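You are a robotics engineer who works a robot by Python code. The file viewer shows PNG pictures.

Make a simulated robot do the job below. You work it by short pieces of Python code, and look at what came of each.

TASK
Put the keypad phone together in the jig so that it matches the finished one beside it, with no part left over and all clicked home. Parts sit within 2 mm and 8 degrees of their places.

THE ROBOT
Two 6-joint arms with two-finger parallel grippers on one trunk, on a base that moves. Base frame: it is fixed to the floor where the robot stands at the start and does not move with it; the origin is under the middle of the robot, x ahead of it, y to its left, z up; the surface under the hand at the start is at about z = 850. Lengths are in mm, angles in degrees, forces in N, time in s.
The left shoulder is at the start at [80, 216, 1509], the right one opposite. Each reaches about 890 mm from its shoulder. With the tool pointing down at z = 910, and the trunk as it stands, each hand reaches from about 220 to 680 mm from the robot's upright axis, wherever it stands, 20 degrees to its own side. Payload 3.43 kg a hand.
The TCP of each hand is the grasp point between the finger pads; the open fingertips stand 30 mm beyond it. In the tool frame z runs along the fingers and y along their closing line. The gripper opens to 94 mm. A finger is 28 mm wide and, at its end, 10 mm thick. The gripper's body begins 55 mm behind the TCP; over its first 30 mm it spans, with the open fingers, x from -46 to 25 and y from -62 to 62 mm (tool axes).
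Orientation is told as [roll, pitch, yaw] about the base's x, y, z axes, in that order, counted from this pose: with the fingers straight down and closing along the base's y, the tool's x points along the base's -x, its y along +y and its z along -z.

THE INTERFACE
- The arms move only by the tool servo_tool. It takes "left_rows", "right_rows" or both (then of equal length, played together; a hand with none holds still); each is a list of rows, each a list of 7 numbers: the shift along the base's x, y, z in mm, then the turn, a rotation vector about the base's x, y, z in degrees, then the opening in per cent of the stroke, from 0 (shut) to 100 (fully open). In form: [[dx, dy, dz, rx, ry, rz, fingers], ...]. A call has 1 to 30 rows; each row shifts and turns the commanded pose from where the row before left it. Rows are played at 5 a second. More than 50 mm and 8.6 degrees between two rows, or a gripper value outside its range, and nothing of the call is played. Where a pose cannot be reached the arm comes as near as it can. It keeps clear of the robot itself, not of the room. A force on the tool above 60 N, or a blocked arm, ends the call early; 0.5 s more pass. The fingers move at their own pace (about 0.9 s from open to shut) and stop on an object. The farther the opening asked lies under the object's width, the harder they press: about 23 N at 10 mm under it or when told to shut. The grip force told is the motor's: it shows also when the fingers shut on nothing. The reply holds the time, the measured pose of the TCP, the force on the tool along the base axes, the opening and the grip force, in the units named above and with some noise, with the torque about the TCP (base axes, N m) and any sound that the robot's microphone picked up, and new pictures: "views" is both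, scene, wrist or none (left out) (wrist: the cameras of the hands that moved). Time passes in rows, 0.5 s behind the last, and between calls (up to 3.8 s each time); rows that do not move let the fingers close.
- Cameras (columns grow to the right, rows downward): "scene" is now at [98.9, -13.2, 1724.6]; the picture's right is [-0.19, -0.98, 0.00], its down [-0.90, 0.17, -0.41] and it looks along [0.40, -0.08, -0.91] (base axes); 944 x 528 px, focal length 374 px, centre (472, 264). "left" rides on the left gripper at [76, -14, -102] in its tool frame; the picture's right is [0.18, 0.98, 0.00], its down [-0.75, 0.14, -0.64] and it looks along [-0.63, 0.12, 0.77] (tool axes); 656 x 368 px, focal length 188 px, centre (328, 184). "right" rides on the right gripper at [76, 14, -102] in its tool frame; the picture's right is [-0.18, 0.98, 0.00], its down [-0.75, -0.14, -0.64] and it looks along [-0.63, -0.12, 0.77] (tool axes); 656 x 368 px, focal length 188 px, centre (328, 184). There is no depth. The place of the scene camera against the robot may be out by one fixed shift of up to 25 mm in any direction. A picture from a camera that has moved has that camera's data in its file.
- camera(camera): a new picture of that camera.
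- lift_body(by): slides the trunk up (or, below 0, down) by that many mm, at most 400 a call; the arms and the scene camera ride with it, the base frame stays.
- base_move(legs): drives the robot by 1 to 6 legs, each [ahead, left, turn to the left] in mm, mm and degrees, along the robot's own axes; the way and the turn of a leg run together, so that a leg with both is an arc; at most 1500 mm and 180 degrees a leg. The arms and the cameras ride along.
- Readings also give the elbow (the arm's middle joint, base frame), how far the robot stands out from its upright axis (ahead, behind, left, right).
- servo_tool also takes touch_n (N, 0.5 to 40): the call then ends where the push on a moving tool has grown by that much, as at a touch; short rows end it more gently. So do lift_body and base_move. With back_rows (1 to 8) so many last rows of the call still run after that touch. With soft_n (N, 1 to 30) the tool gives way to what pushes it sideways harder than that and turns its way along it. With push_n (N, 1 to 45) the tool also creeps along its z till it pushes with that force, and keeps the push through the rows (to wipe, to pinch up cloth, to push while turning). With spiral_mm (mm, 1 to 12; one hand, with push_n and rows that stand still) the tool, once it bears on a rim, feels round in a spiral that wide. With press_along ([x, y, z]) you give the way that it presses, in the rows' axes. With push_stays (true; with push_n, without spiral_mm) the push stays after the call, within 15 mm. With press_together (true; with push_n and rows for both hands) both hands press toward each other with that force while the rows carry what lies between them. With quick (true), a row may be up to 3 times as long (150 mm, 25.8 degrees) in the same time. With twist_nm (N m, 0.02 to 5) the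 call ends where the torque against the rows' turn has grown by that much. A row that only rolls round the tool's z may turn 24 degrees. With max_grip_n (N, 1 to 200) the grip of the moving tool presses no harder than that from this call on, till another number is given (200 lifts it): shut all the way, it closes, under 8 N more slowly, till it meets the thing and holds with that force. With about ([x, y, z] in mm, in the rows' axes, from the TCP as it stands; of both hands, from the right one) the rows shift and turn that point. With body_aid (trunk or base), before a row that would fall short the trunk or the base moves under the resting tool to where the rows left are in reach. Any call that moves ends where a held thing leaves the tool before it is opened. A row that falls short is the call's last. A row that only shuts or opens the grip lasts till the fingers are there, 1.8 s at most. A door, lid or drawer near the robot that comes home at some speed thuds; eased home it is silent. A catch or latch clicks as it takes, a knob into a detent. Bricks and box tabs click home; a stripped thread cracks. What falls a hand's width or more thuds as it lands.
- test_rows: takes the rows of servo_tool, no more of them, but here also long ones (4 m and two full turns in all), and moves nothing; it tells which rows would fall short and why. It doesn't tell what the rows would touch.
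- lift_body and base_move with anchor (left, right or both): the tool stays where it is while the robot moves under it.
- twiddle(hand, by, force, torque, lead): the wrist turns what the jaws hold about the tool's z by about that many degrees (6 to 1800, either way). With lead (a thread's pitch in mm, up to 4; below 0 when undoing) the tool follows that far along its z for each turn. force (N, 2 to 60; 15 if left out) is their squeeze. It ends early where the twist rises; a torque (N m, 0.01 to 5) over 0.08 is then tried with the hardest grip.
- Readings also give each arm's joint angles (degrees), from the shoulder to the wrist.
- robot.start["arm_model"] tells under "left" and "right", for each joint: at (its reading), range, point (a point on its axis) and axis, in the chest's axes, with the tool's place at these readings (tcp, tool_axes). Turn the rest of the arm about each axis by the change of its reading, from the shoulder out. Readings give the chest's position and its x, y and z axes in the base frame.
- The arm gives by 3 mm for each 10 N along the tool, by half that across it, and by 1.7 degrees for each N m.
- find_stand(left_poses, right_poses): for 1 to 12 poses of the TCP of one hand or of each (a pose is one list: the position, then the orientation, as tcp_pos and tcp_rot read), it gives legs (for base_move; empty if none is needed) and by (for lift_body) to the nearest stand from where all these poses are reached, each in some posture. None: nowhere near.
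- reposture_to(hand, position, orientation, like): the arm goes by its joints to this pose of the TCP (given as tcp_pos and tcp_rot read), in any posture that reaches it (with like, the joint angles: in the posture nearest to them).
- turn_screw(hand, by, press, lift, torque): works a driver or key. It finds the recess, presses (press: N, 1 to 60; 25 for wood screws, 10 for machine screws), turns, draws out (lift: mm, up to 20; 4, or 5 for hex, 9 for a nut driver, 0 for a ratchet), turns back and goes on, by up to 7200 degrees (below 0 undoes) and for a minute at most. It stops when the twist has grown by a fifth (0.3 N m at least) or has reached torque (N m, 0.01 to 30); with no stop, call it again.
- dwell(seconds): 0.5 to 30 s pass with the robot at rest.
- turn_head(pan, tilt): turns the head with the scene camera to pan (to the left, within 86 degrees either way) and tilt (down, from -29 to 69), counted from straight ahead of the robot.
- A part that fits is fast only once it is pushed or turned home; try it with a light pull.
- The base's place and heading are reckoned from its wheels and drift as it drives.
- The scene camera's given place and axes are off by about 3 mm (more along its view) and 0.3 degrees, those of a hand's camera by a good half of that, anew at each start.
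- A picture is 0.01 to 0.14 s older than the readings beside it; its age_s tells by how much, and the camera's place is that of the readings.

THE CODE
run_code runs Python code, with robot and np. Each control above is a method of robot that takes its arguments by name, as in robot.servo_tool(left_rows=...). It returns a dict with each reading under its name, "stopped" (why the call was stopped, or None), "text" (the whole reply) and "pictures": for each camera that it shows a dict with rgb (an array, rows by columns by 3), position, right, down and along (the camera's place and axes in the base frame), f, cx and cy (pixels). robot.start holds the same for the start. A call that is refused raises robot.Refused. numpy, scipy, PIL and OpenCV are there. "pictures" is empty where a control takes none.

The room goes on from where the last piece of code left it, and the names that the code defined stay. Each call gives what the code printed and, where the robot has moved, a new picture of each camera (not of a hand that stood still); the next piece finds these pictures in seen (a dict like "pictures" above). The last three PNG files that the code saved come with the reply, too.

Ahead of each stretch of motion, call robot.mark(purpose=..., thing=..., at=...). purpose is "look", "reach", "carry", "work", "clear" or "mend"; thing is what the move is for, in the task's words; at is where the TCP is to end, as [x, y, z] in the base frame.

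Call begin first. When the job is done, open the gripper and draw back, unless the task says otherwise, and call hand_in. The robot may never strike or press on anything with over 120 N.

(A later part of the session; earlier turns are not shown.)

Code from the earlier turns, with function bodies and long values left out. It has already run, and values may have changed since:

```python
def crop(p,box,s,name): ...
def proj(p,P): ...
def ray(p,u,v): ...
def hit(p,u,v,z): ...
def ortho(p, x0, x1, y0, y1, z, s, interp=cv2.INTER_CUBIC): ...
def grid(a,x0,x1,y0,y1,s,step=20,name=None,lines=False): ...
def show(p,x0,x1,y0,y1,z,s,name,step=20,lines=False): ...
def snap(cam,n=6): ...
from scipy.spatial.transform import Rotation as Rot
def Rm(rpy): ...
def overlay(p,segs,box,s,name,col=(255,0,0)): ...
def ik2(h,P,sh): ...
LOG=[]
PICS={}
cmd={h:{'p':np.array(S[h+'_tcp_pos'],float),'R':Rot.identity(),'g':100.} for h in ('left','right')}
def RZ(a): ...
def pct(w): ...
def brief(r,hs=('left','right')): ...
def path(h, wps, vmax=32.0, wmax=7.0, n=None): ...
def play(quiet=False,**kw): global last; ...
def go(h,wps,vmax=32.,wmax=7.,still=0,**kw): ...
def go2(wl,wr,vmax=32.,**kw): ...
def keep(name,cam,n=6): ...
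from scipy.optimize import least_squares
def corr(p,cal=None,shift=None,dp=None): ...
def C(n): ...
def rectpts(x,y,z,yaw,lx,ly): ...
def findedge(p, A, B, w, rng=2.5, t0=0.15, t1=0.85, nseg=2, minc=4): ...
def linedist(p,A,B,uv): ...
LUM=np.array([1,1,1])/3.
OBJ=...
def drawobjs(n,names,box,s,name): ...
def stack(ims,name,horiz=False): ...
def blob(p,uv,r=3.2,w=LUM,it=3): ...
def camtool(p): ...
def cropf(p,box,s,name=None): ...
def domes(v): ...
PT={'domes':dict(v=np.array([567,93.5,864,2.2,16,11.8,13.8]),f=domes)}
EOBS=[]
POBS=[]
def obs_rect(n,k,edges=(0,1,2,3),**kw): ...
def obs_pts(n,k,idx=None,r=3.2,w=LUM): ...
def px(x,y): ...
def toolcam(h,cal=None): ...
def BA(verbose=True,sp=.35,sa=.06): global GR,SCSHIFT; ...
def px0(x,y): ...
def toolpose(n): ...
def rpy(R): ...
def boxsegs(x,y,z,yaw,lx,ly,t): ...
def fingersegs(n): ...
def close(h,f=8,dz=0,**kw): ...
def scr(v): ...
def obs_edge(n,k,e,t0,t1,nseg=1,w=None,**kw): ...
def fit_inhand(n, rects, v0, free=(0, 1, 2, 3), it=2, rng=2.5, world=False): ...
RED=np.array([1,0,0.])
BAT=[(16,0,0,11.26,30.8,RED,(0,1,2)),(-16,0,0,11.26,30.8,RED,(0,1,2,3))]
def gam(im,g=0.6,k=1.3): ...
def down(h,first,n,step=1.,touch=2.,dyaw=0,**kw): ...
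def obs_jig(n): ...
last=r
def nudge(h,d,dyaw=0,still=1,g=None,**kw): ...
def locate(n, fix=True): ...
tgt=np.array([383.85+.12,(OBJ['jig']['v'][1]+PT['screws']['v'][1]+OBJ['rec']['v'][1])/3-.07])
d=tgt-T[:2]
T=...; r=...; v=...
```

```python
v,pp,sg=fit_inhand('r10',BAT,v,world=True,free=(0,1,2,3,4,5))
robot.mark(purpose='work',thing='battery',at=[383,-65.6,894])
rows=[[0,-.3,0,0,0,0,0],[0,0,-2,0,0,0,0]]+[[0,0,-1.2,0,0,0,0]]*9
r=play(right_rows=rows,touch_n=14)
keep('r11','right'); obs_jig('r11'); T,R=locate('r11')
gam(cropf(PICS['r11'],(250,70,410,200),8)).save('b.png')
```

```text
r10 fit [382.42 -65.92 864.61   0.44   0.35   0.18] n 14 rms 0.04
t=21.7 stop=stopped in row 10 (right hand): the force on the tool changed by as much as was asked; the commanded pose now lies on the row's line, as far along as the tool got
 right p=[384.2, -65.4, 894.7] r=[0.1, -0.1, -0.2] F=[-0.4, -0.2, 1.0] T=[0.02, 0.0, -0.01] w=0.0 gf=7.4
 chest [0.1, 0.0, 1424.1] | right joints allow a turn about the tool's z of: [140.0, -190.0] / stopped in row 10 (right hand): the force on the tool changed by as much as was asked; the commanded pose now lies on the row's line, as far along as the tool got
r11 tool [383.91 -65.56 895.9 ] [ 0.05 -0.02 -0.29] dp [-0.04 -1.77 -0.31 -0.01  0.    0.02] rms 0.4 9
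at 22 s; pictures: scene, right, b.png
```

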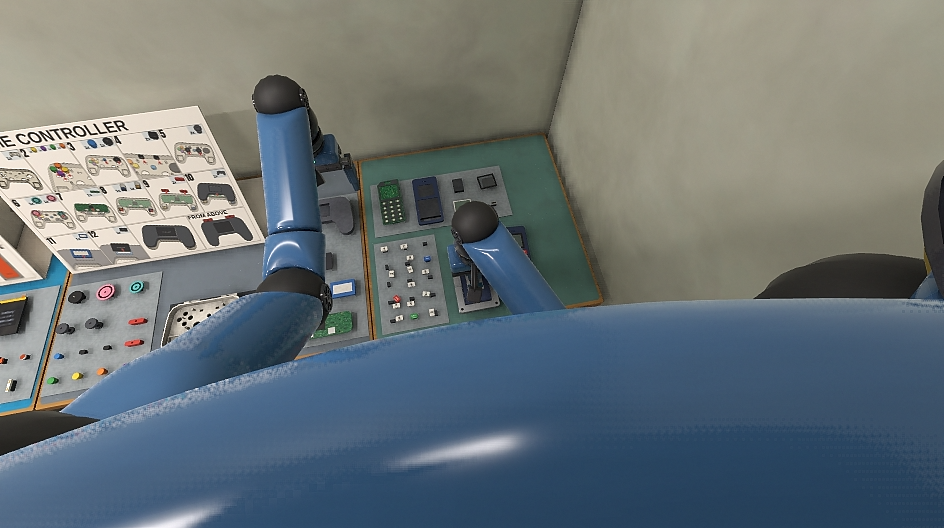

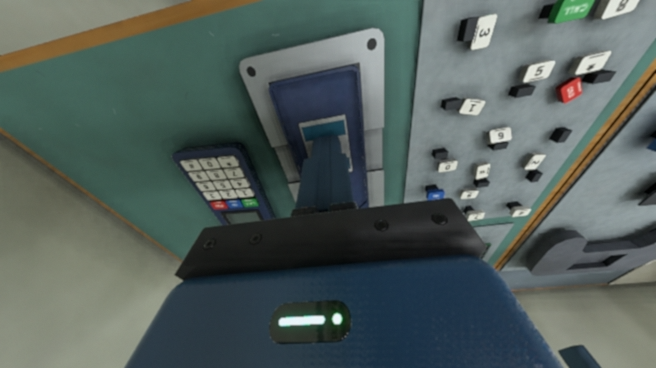

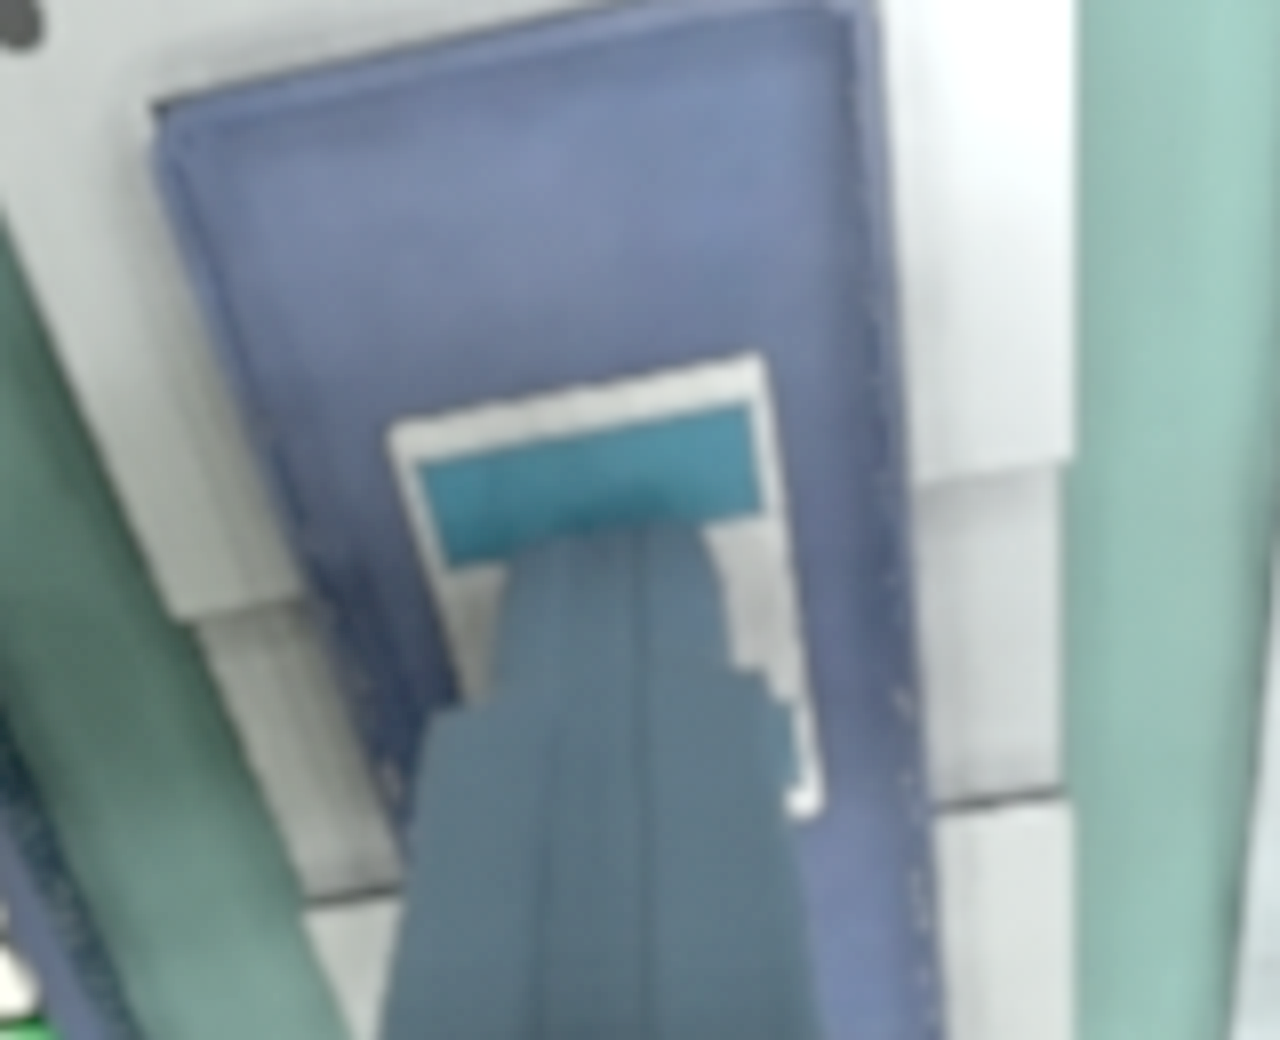

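```python
print(LOG[-1][1].keys()); print(LOG[-1][1]['text']); print(LOG[-2][1]['text'][-300:])
B2=[(-16,0,0,11.26,30.8,RED,(1,2,3)),(0,0,0,50,34,-RED,((1,.65,.95),2,(3,.05,.5),(3,.75,.95),(0,.03,.13)))]
for n in ('r10','r11'): v,pp,sg=fit_inhand(n,B2,[382.5,-65.9,864.5,0.4],world=True)
stack([gam(show(C(n),345,425,-100,-30,864.5,10,None,10)) for n in ('r4','r10','r11')],'a.png',True)
```

```text
dict_keys(['stopped', 'text', 't', 'left_tcp_pos', 'left_tcp_rot', 'left_force', 'left_wrist_torque', 'left_gripper_width', 'left_finger_force', 'left_joint angles', 'left_elbow', 'right_tcp_pos', 'right_tcp_rot', 'right_force', 'right_wrist_torque', 'right_gripper_width', 'right_finger_force', 'right_joint angles', 'right_elbow', "right joints allow a turn about the tool's z of", 'trunk travel left (down, up)', 'robot x, y, heading', 'stands out', 'chest position', 'chest axes', 'head pan, tilt', 'stopped in row 10 (right hand)'])
t: 21.7
left_tcp_pos: [606.6, 201.3, 988.0]
left_tcp_rot: [0.0, 0.0, 0.1]
left_force: [0.6, -0.3, 0.6]
left_wrist_torque: [-0.01, 0.02, 0.01]
left_gripper_width: 94.3
left_finger_force: 0.1
left_joint angles: [-1.7, 29.9, 0.0, 78.5, 0.0, -108.5, 1.7]
left_elbow: [295.8, 209.0, 1129.7]
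right_tcp_pos: [384.2, -65.4, 894.7]
right_tcp_rot: [0.1, -0.1, -0.2]
right_force: [-0.4, -0.2, 1.0]
right_wrist_torque: [0.02, 0.0, -0.01]
right_gripper_width: 0.0
right_finger_force: 7.4
right_joint angles: [-26.3, -2.5, 0.0, 106.6, 0.0, -103.9, 26.6]
right_elbow: [98.7, -205.9, 1059.1]
right joints allow a turn about the tool's z of: [140.0, -190.0]
trunk travel left (down, up): [-755.0, 85.0]
robot x, y, heading: [-3.6, -2.1, 0.2]
stands out: [652.0, 332.0, 305.0, 309.0]
chest position: [0.1, 0.0, 1424.1]
chest axes: [[1.0, 0.0001, -0.0004], [-0.0001, 1.0, -0.0001], [0.0004, 0.0001, 1.0]]
head pan, tilt: [-10.9, 66.0]
stopped in row 10 (right hand): the force on the tool changed by as much as was asked; the commanded pose now lies on the row's line, as far along as the tool got
bout the tool's z of: [140.0, -190.0]
trunk travel left (down, up): [-755.0, 85.0]
robot x, y, heading: [-3.7, -2.1, 0.2]
stands out: [652.0, 332.0, 305.0, 309.0]
chest position: [-0.3, -0.1, 1424.3]
chest axes: [[1.0, 0.0, -0.0002], [0.0, 1.0, 0.0], [0.0002, 0.0, 1.0]]
head pan, tilt: [-10.9, 66.0]
r10 fit [381.93 -65.69 865.65   0.89   0.     0.  ] n 16 rms 0.17
r11 fit [382.02 -65.59 865.23   0.63   0.     0.  ] n 16 rms 0.15
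at 22 s; pictures: none, as the robot has not moved
```

```python
r=play(right_rows=[[0,0,0,0,0,0,0]]*4,push_n=30)
keep('r12','right'); obs_jig('r12'); T,R=locate('r12')
v,pp,sg=fit_inhand('r12',B2,[382.5,-65.9,864.5,0.4],world=True)
stack([gam(show(C(n),345,425,-100,-30,864.5,8,None,10)) for n in ('r4','r10','r12')],'d.png',True)
```

```text
t=22.7 stop=None
 right p=[383.7, -65.4, 894.6] r=[0.1, -0.2, -0.2] F=[-2.6, -3.9, 30.6] T=[-0.16, 0.35, 0.07] w=0.0 gf=8.1
 chest [-3.3, -0.8, 1423.1] | right joints allow a turn about the tool's z of: [140.0, -190.0]
r12 tool [383.41 -65.61 895.81] [ 0.01 -0.06 -0.29] dp [-0.12 -1.75 -0.26 -0.01  0.    0.02] rms 0.37 8
r12 fit [381.59 -65.69 865.22   0.57   0.     0.  ] n 16 rms 0.15
at 23 s; pictures: scene, d.png
```

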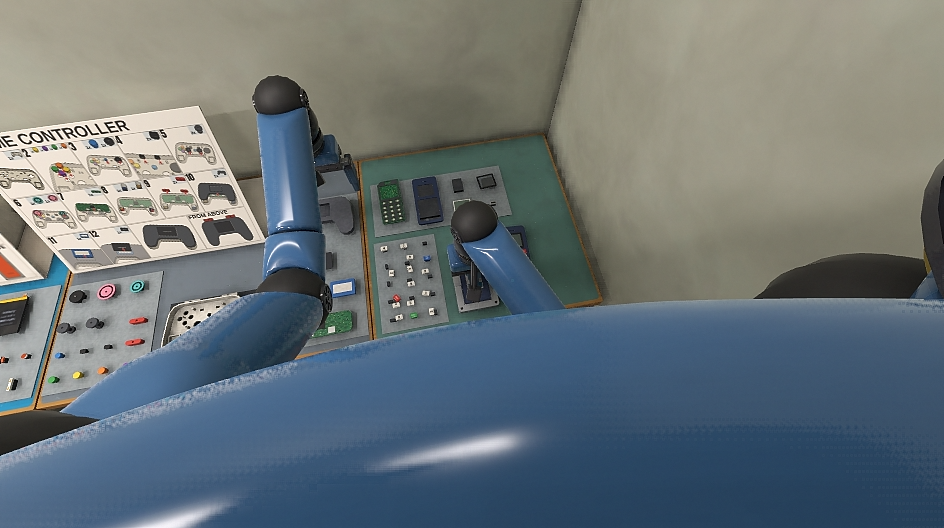

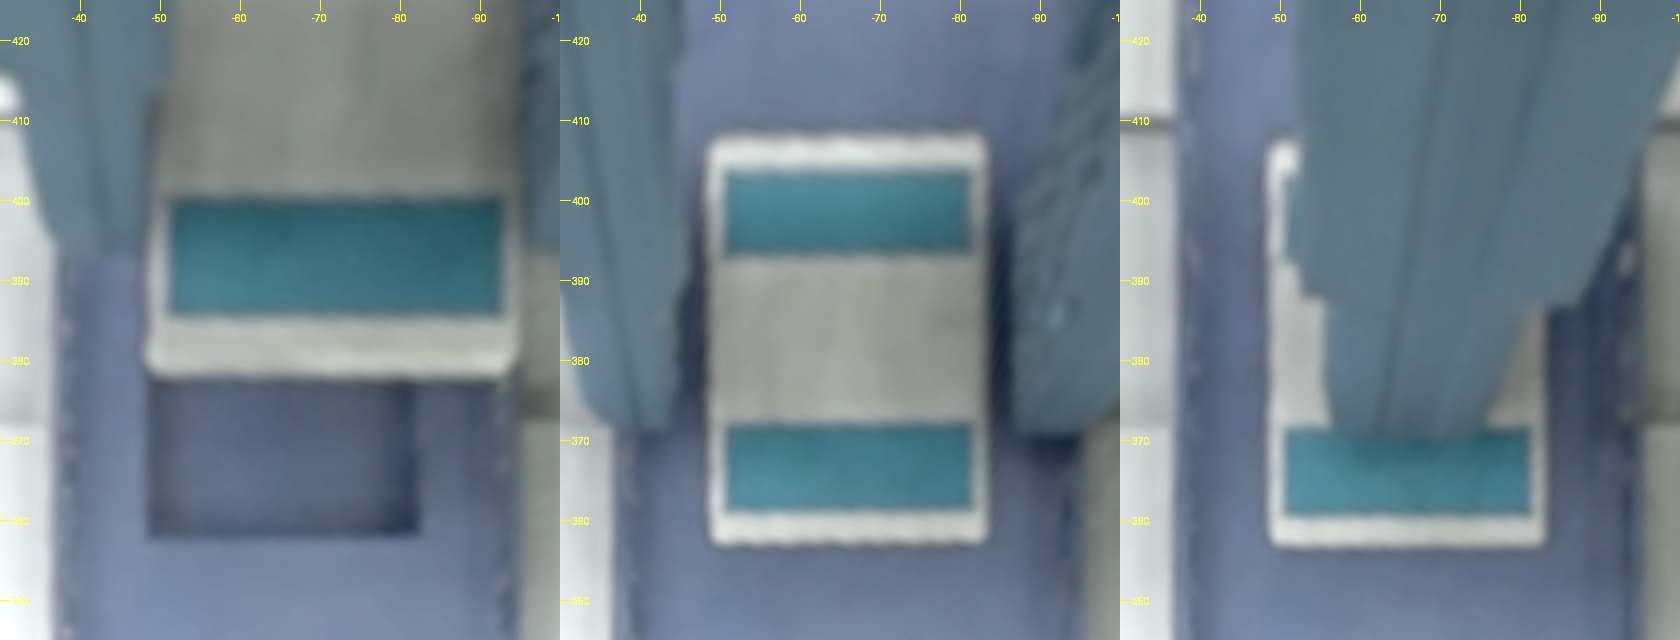

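```python
robot.mark(purpose='clear',thing='battery',at=[520,-235,950])
cmd['right']['p']=np.array([383.5,-65.5,895.])
r=go('right',[([384,-66,930],None,None),([420,-120,945],None,30),([520,-235,950],RZ(0),50)],vmax=34)
robot.mark(purpose='reach',thing='circuit board',at=[622,92,925])
r=go('left',[([624,92,925],RZ(2.2),70)],vmax=30,still=2)
keep('l2','left'); keep('sc3','scene')
obs_pts('l2','domes',r=5); obs_rect('l2','disp',rng=3); obs_rect('l2','mat',(2,3),nseg=4,minc=2,rng=3)
BA(False); T,R=toolpose('l2'); print(T,rpy(R),PT['domes']['v'],camtool(PICS['l2'])[0])
stack([gam(show(C(n),545,695,55,130,862,7,None,10),.8,1.2) for n in ('l2','r2','l1')],'a.png',True)
gam(cropf(PICS['l2'],(270,0,400,190),6),.8,1.2).save('b.png')
show(C('sc3'),310,490,-130,-10,865,5,'c.png',10)
```

```text
t=25.6 stop=None
 right p=[522.4, -232.2, 938.4] r=[-0.2, 0.2, 0.0] F=[-0.4, 0.6, 0.1] T=[0.01, 0.01, -0.01] w=49.9 gf=0.0
 chest [0.2, 0.1, 1423.4] | right joints allow a turn about the tool's z of: [170.0, -170.0]
t=27.6 stop=None
 left p=[624.1, 91.7, 924.1] r=[0.2, 0.2, 2.3] F=[0.0, 0.3, 0.1] T=[-0.01, 0.02, 0.04] w=75.2 gf=0.0
 chest [0.1, -0.0, 1423.4] | left joints allow a turn about the tool's z of: [180.0, -150.0]
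[623.52431809  92.06542114 924.81339864] [0.351963   0.12719212 2.4209087 ] [567.60892356  90.53584939 860.892153     2.14024633  16.53933508  11.99036157  14.03796152] [  76.29600747  -14.00605948 -102.58381715]
at 28 s; pictures: scene, right, left, a.png, b.png, c.png
```

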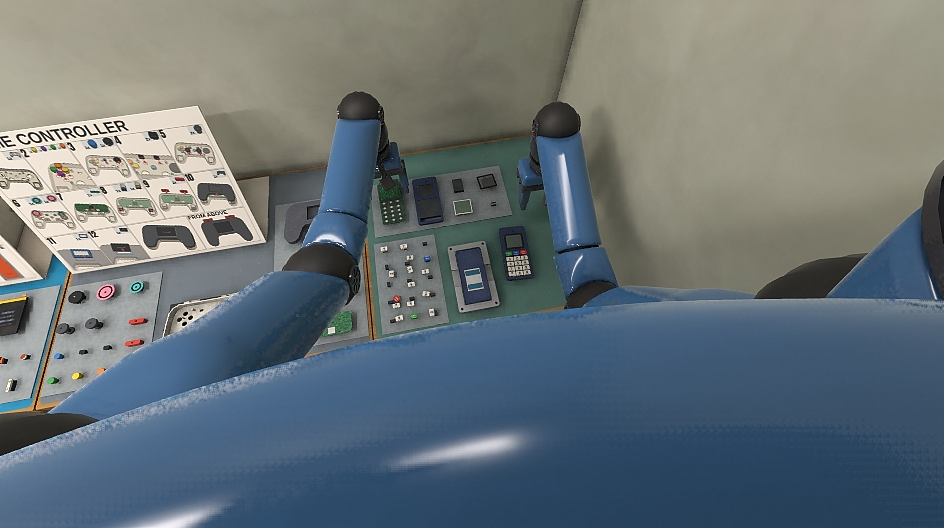

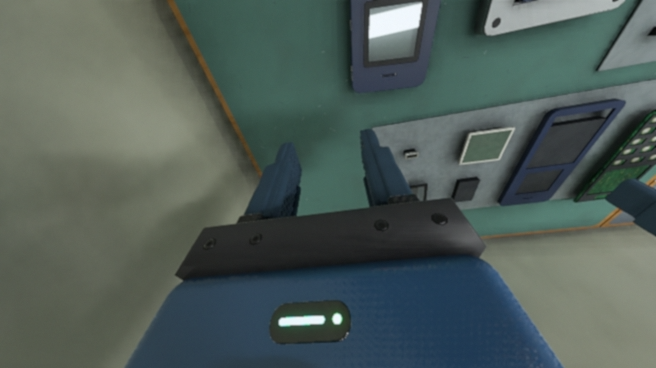

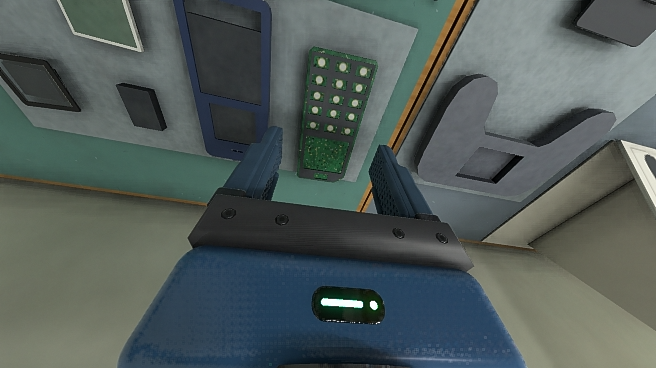

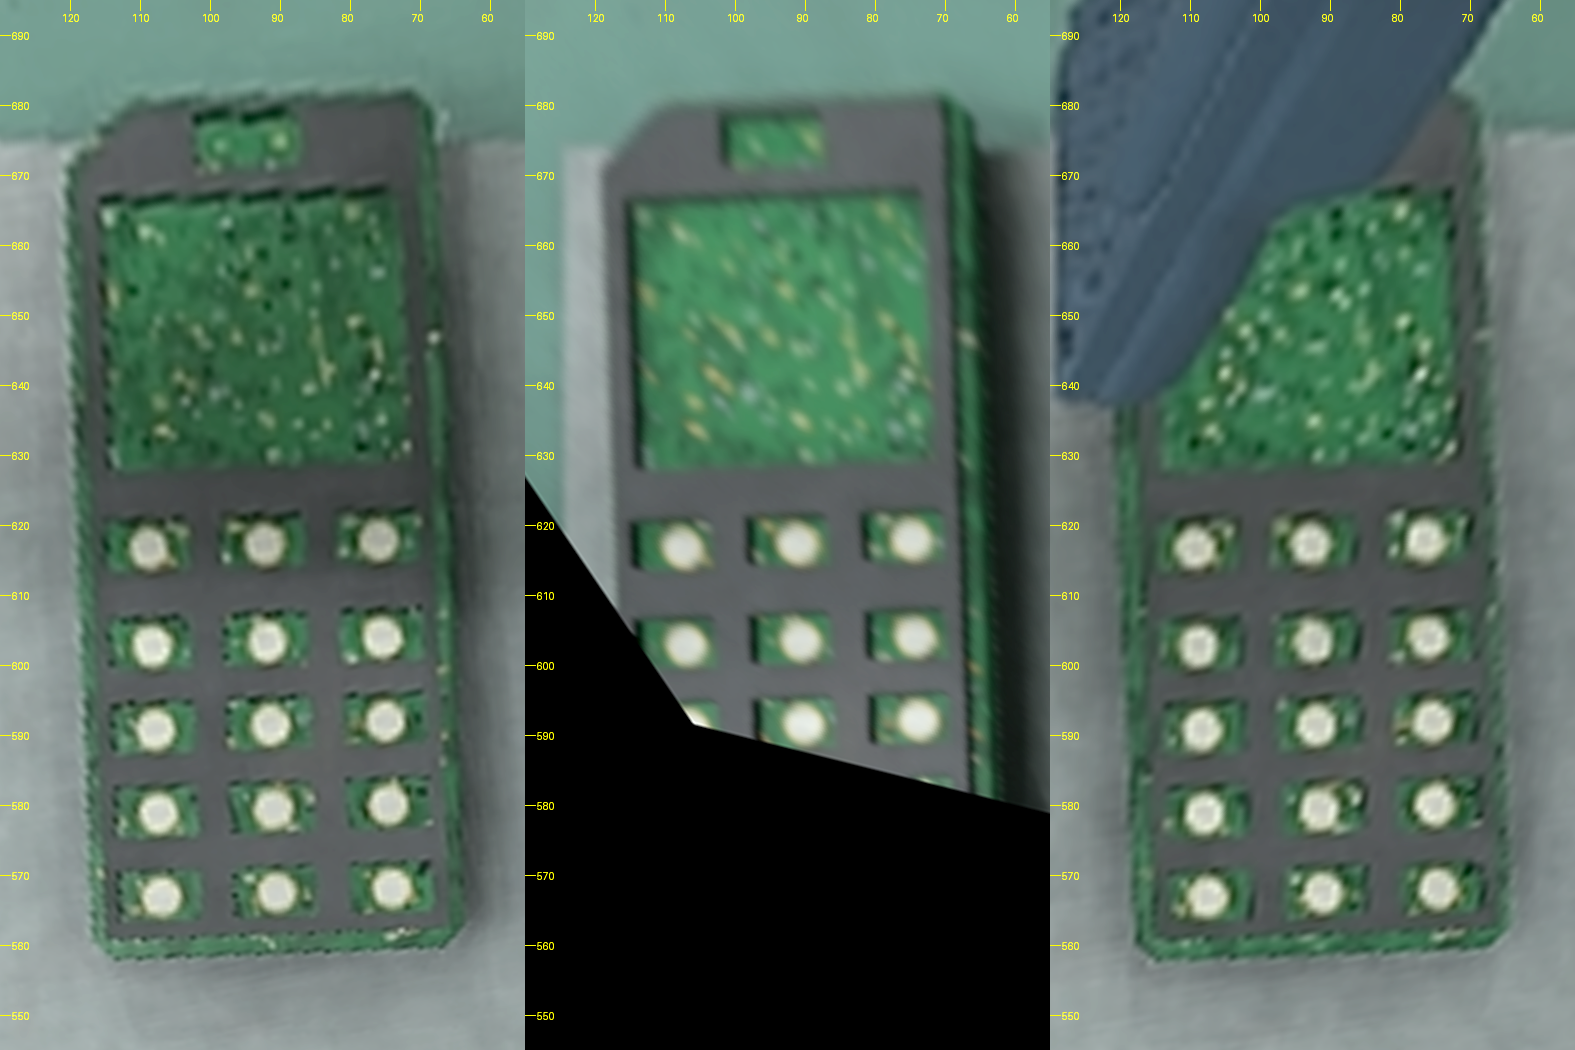

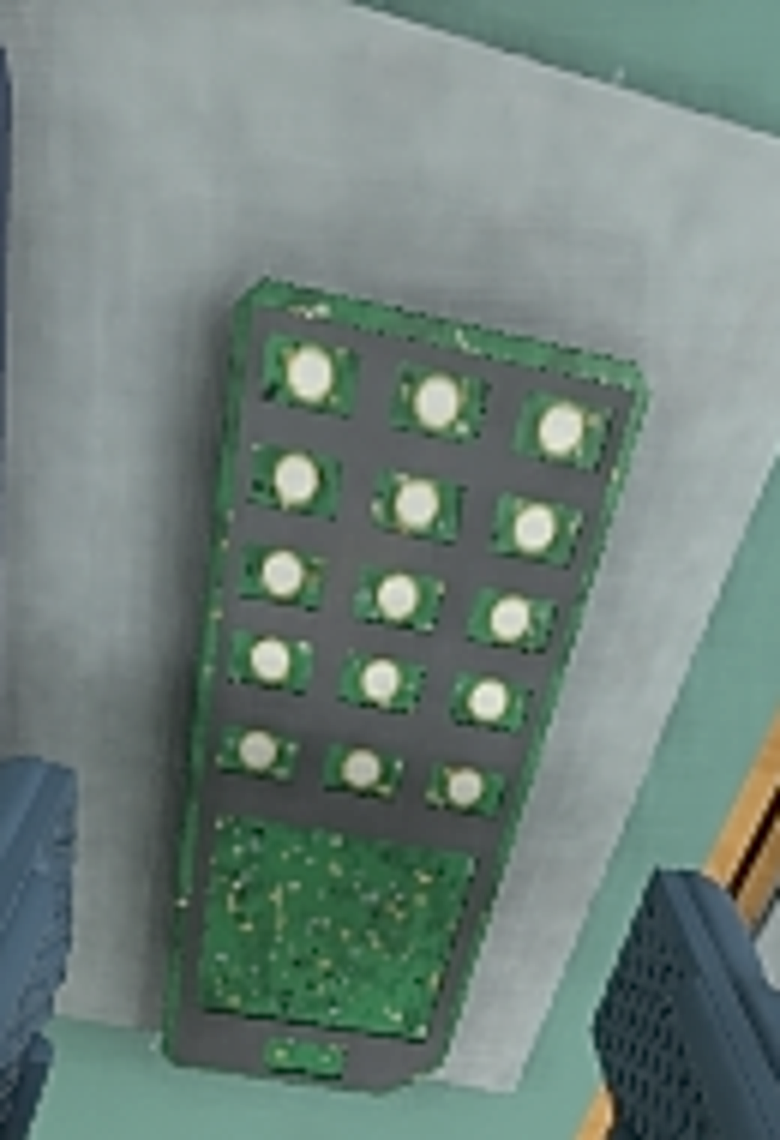

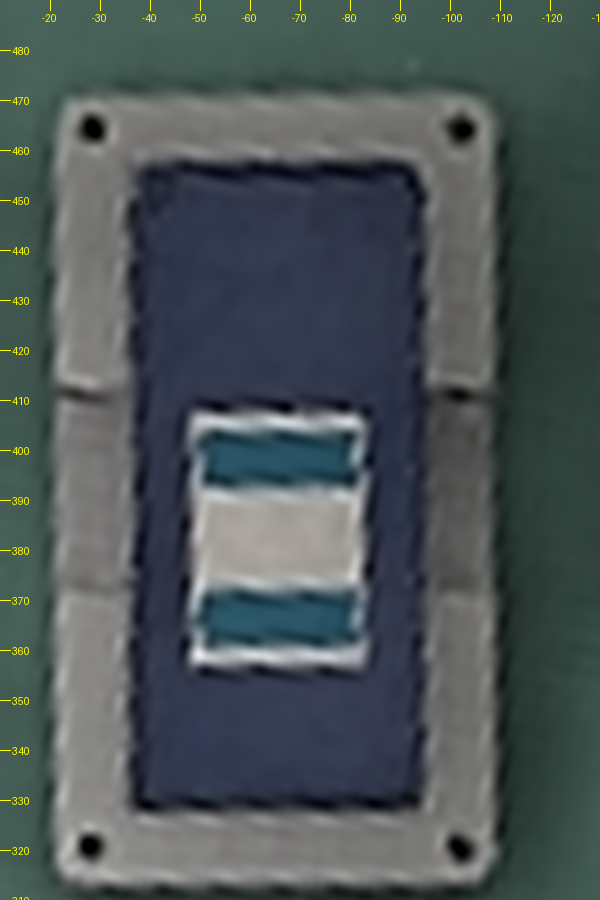

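```python
def resync(h,n=None):
    cmd[h]['p']=np.array(last[h+'_tcp_pos'],float)
resync('right')
GRN=np.array([1,-2,1.])/2
dv=PT['domes']['v']; c,s=np.cos(np.radians(dv[3])),np.sin(np.radians(dv[3]))
def pcbpt(a,b=0): return [dv[0]+c*a-s*b,dv[1]+s*a+c*b]
OBJ['board']=dict(v=np.array(pcbpt(52)+[860.3,dv[3],122,53.]),w=GRN)
OBJ['frame']=dict(v=np.array(pcbpt(52.7)+[862,dv[3],118,49.]),w=-GRN)
OBJ['dpock']=dict(v=np.array(pcbpt(80.5)+[862,dv[3],39,42.5]),w=GRN)
OBJ['epock']=dict(v=np.array(pcbpt(107)+[862,dv[3],8,15.]),w=GRN)
for it in range(2):
    for n in ('l2','l0'):
        obs_rect(n,'board',(1,2,3),nseg=4,rng=1.5,minc=1,t0=.15,t1=.8)
        obs_rect(n,'dpock',rng=1.5,minc=1)
    obs_rect('l2','frame',(1,2,3),nseg=4,rng=1.2,minc=1,t0=.15,t1=.8)
    obs_rect('l1','frame',(2,),nseg=3,rng=1.2,minc=1); obs_edge('l1','frame',3,.05,.55,3,rng=1.2,minc=1)
    obs_rect('l1','board',(2,),nseg=3,rng=1.2,minc=1); obs_edge('l1','board',1,.2,.9,3,rng=1.5,minc=1)
    for n in ('r1','r2'):
        obs_rect(n,'dpock',rng=2,minc=1); obs_rect(n,'epock',rng=2,minc=1,nseg=1)
    obs_rect('l2','epock',rng=1.5,minc=1,nseg=1)
    for k in ('board','frame','dpock','epock'): OBJ[k]['s']=.5; OBJ[k]['prior']=(OBJ[k]['v'].copy(),np.array([2,2,1,1,1,2.]))
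    BA(False)
dv=PT['domes']['v']; c,s=np.cos(np.radians(dv[3])),np.sin(np.radians(dv[3])); print(dv)
for k in ('board','frame','dpock','epock'):
    v=OBJ[k]['v']; d=v[:2]-dv[:2]; print(k,v.round(2),'local',round(c*d[0]+s*d[1],2),round(-s*d[0]+c*d[1],2))
T,R=toolpose('l2'); print(T,rpy(R),cmd['left']['p'])
im=drawobjs('l2',['board','dpock','epock'],(285,35,390,190),8,None)
im2=drawobjs('r2',['board','dpock','epock'],(495,0,656,170),7,None)
stack([gam(im,.8,1.2),gam(im2,.8,1.2)],'b.png',True)
```

```text
[567.60956221  90.54988983 860.87232313   2.14451545  16.54191003  11.9902738   14.03860485]
board [619.77  92.53 861.24   2.09 121.97  54.45] local 52.2 0.02
frame [620.48  92.56 861.59   2.08 117.97  48.93] local 52.91 0.03
dpock [647.76  93.39 861.77   2.16  38.07  41.74] local 80.2 -0.16
epock [674.64  94.46 861.84   2.14   6.44  14.34] local 107.11 -0.09
[623.50698462  92.06231763 924.85771005] [0.35414563 0.12875462 2.41952581] [624.  92. 925.]
at 28 s; pictures: b.png
```

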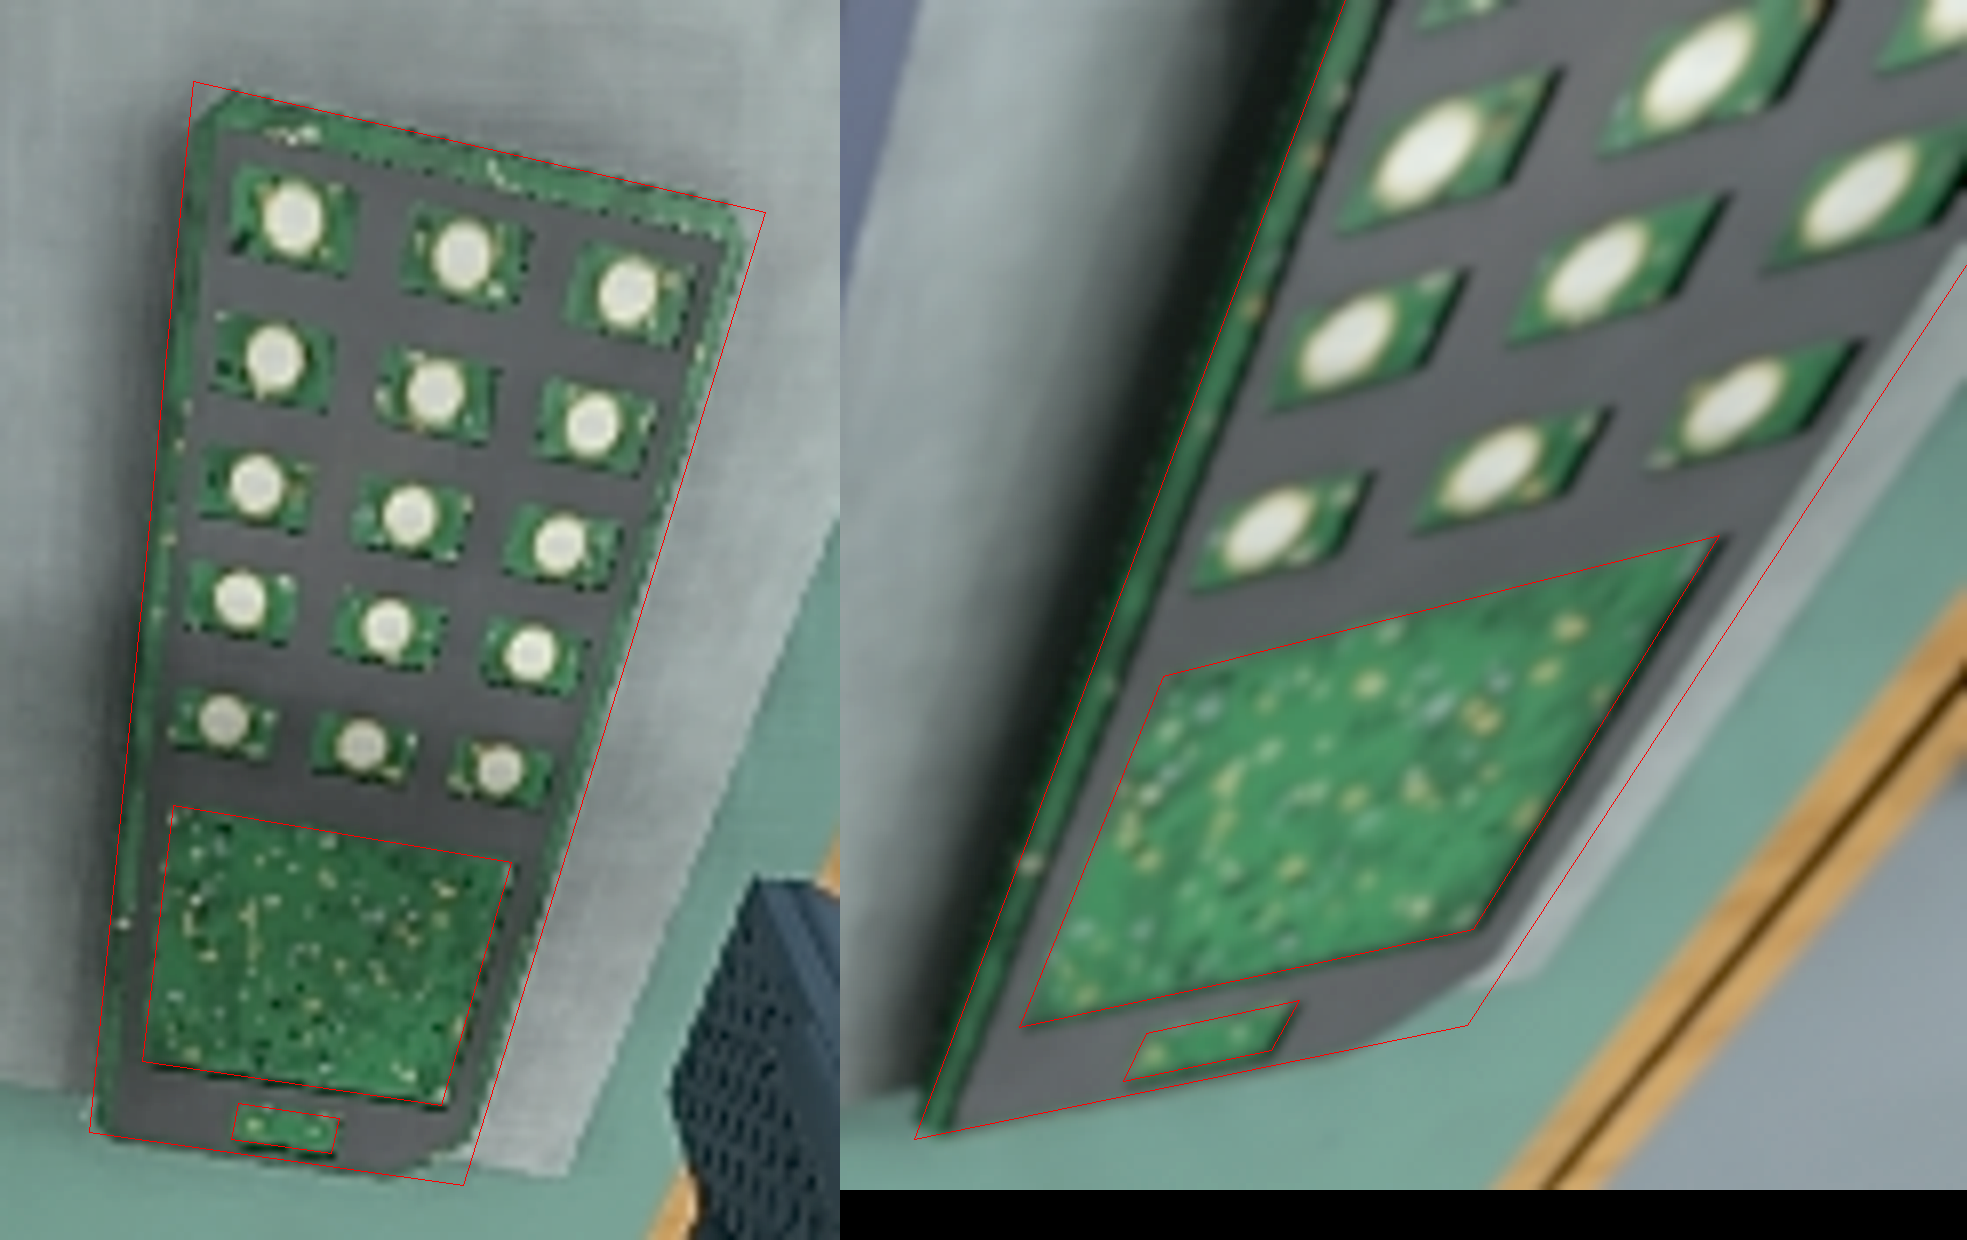

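```python
def RE(r,p,y): return Rot.from_euler('xyz',[r,p,y],degrees=True)
robot.mark(purpose='reach',thing='circuit board',at=[620.8,92.5,889.8])
cmd['left']['g']=pct(70)
r=go('left',[([620.9,92.5,902],RE(-.25,-.1,2.0),62),([620.9,92.5,889.9],None,62)],vmax=12,still=2)
keep('l3','left'); obs_pts('l3','domes',r=5.5); T,R=locate('l3')
if abs(T[2]-889.7)<.8 and abs(T[1]-92.5)<1:
    r=close('left',10)
    keep('l4','left')
    gam(cropf(PICS['l4'],(260,30,400,215),6),.8,1.2).save('b.png')
```

```text
t=29.0 stop=None
 left p=[620.9, 92.6, 889.8] r=[-0.2, -0.2, 1.8] F=[0.3, 0.1, 0.1] T=[-0.02, -0.01, 0.01] w=63.2 gf=0.2
 chest [0.2, -0.0, 1423.4] | left joints allow a turn about the tool's z of: [180.0, -150.0]
l3 tool [621.2   93.07 890.12] [-0.13 -0.3   1.99] dp [-0.81 -0.76  0.06 -0.    0.01 -0.04] rms 0.79 30
t=30.4 stop=None
 left p=[620.9, 92.7, 890.1] r=[-0.2, -0.2, 1.8] F=[-0.1, 0.6, 0.6] T=[0.01, -0.02, 0.0] w=52.6 gf=8.9
 chest [0.1, -0.0, 1423.4] | left joints allow a turn about the tool's z of: [180.0, -150.0]
at 30 s; pictures: scene, left, b.png
```

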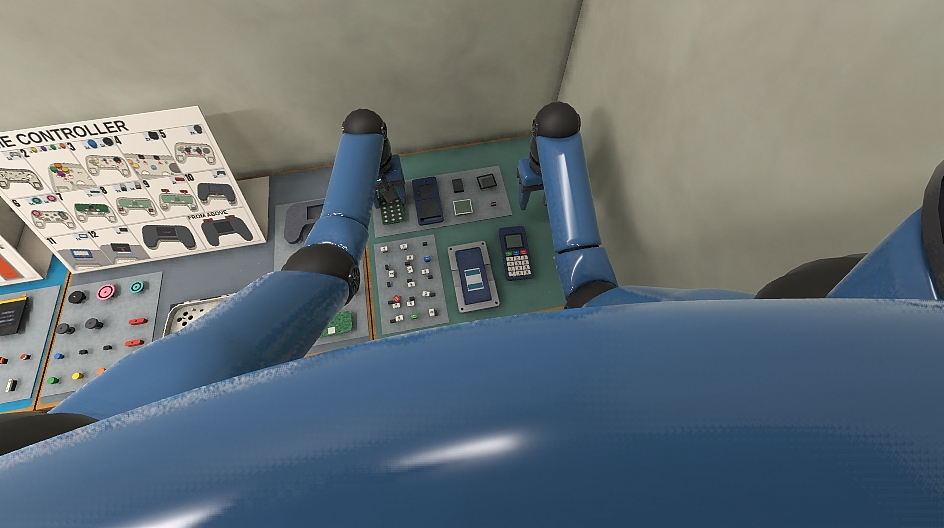

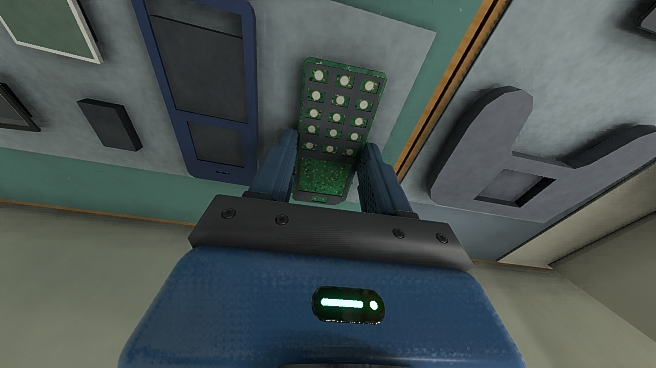

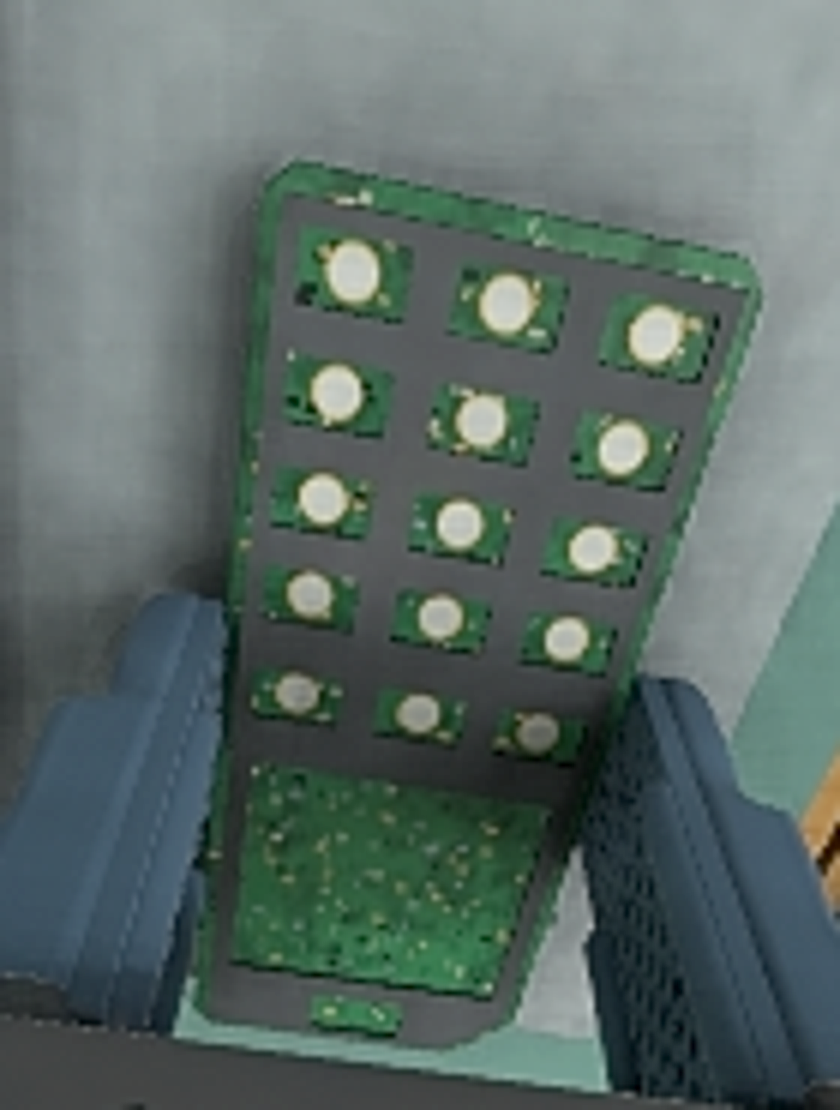

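```python
robot.mark(purpose='carry',thing='circuit board',at=[393,-65.7,899])
r=go('left',[([620.9,92.5,918],None,None),([590,80,932],None,None),([400,-5,930],RE(-.2,0,0),None)],vmax=28,still=2)
keep('l5','left')
obs_pts('l5','screws',(1,2,3),r=5,w=-LUM); T,R=locate('l5')
gam(cropf(PICS['l5'],(130,0,330,200),6),.7,1.2).save('b.png')
stack([gam(show(C('l5'),305,480,-120,-10,865,6,None,10),.7,1.2),gam(show(C('l5'),340,500,-220,-125,872,6,None,10),.7,1.2)],'a.png',True)
show(C('l5'),310,520,15,145,856,6,'c.png',10)
```

```text
t=33.4 stop=None
 left p=[400.5, -3.4, 929.1] r=[-0.2, 0.2, -0.2] F=[0.6, 0.4, -0.5] T=[-0.04, -0.02, 0.01] w=52.6 gf=8.3
 chest [0.3, 0.1, 1423.4] | left joints allow a turn about the tool's z of: [200.0, -130.0]
l5 tool [399.9   -3.87 930.85] [-0.08  0.09  0.01] dp [-0.93  0.76  0.5   0.01  0.   -0.  ] rms 0.18 4
at 33 s; pictures: scene, left, b.png, a.png, c.png
```

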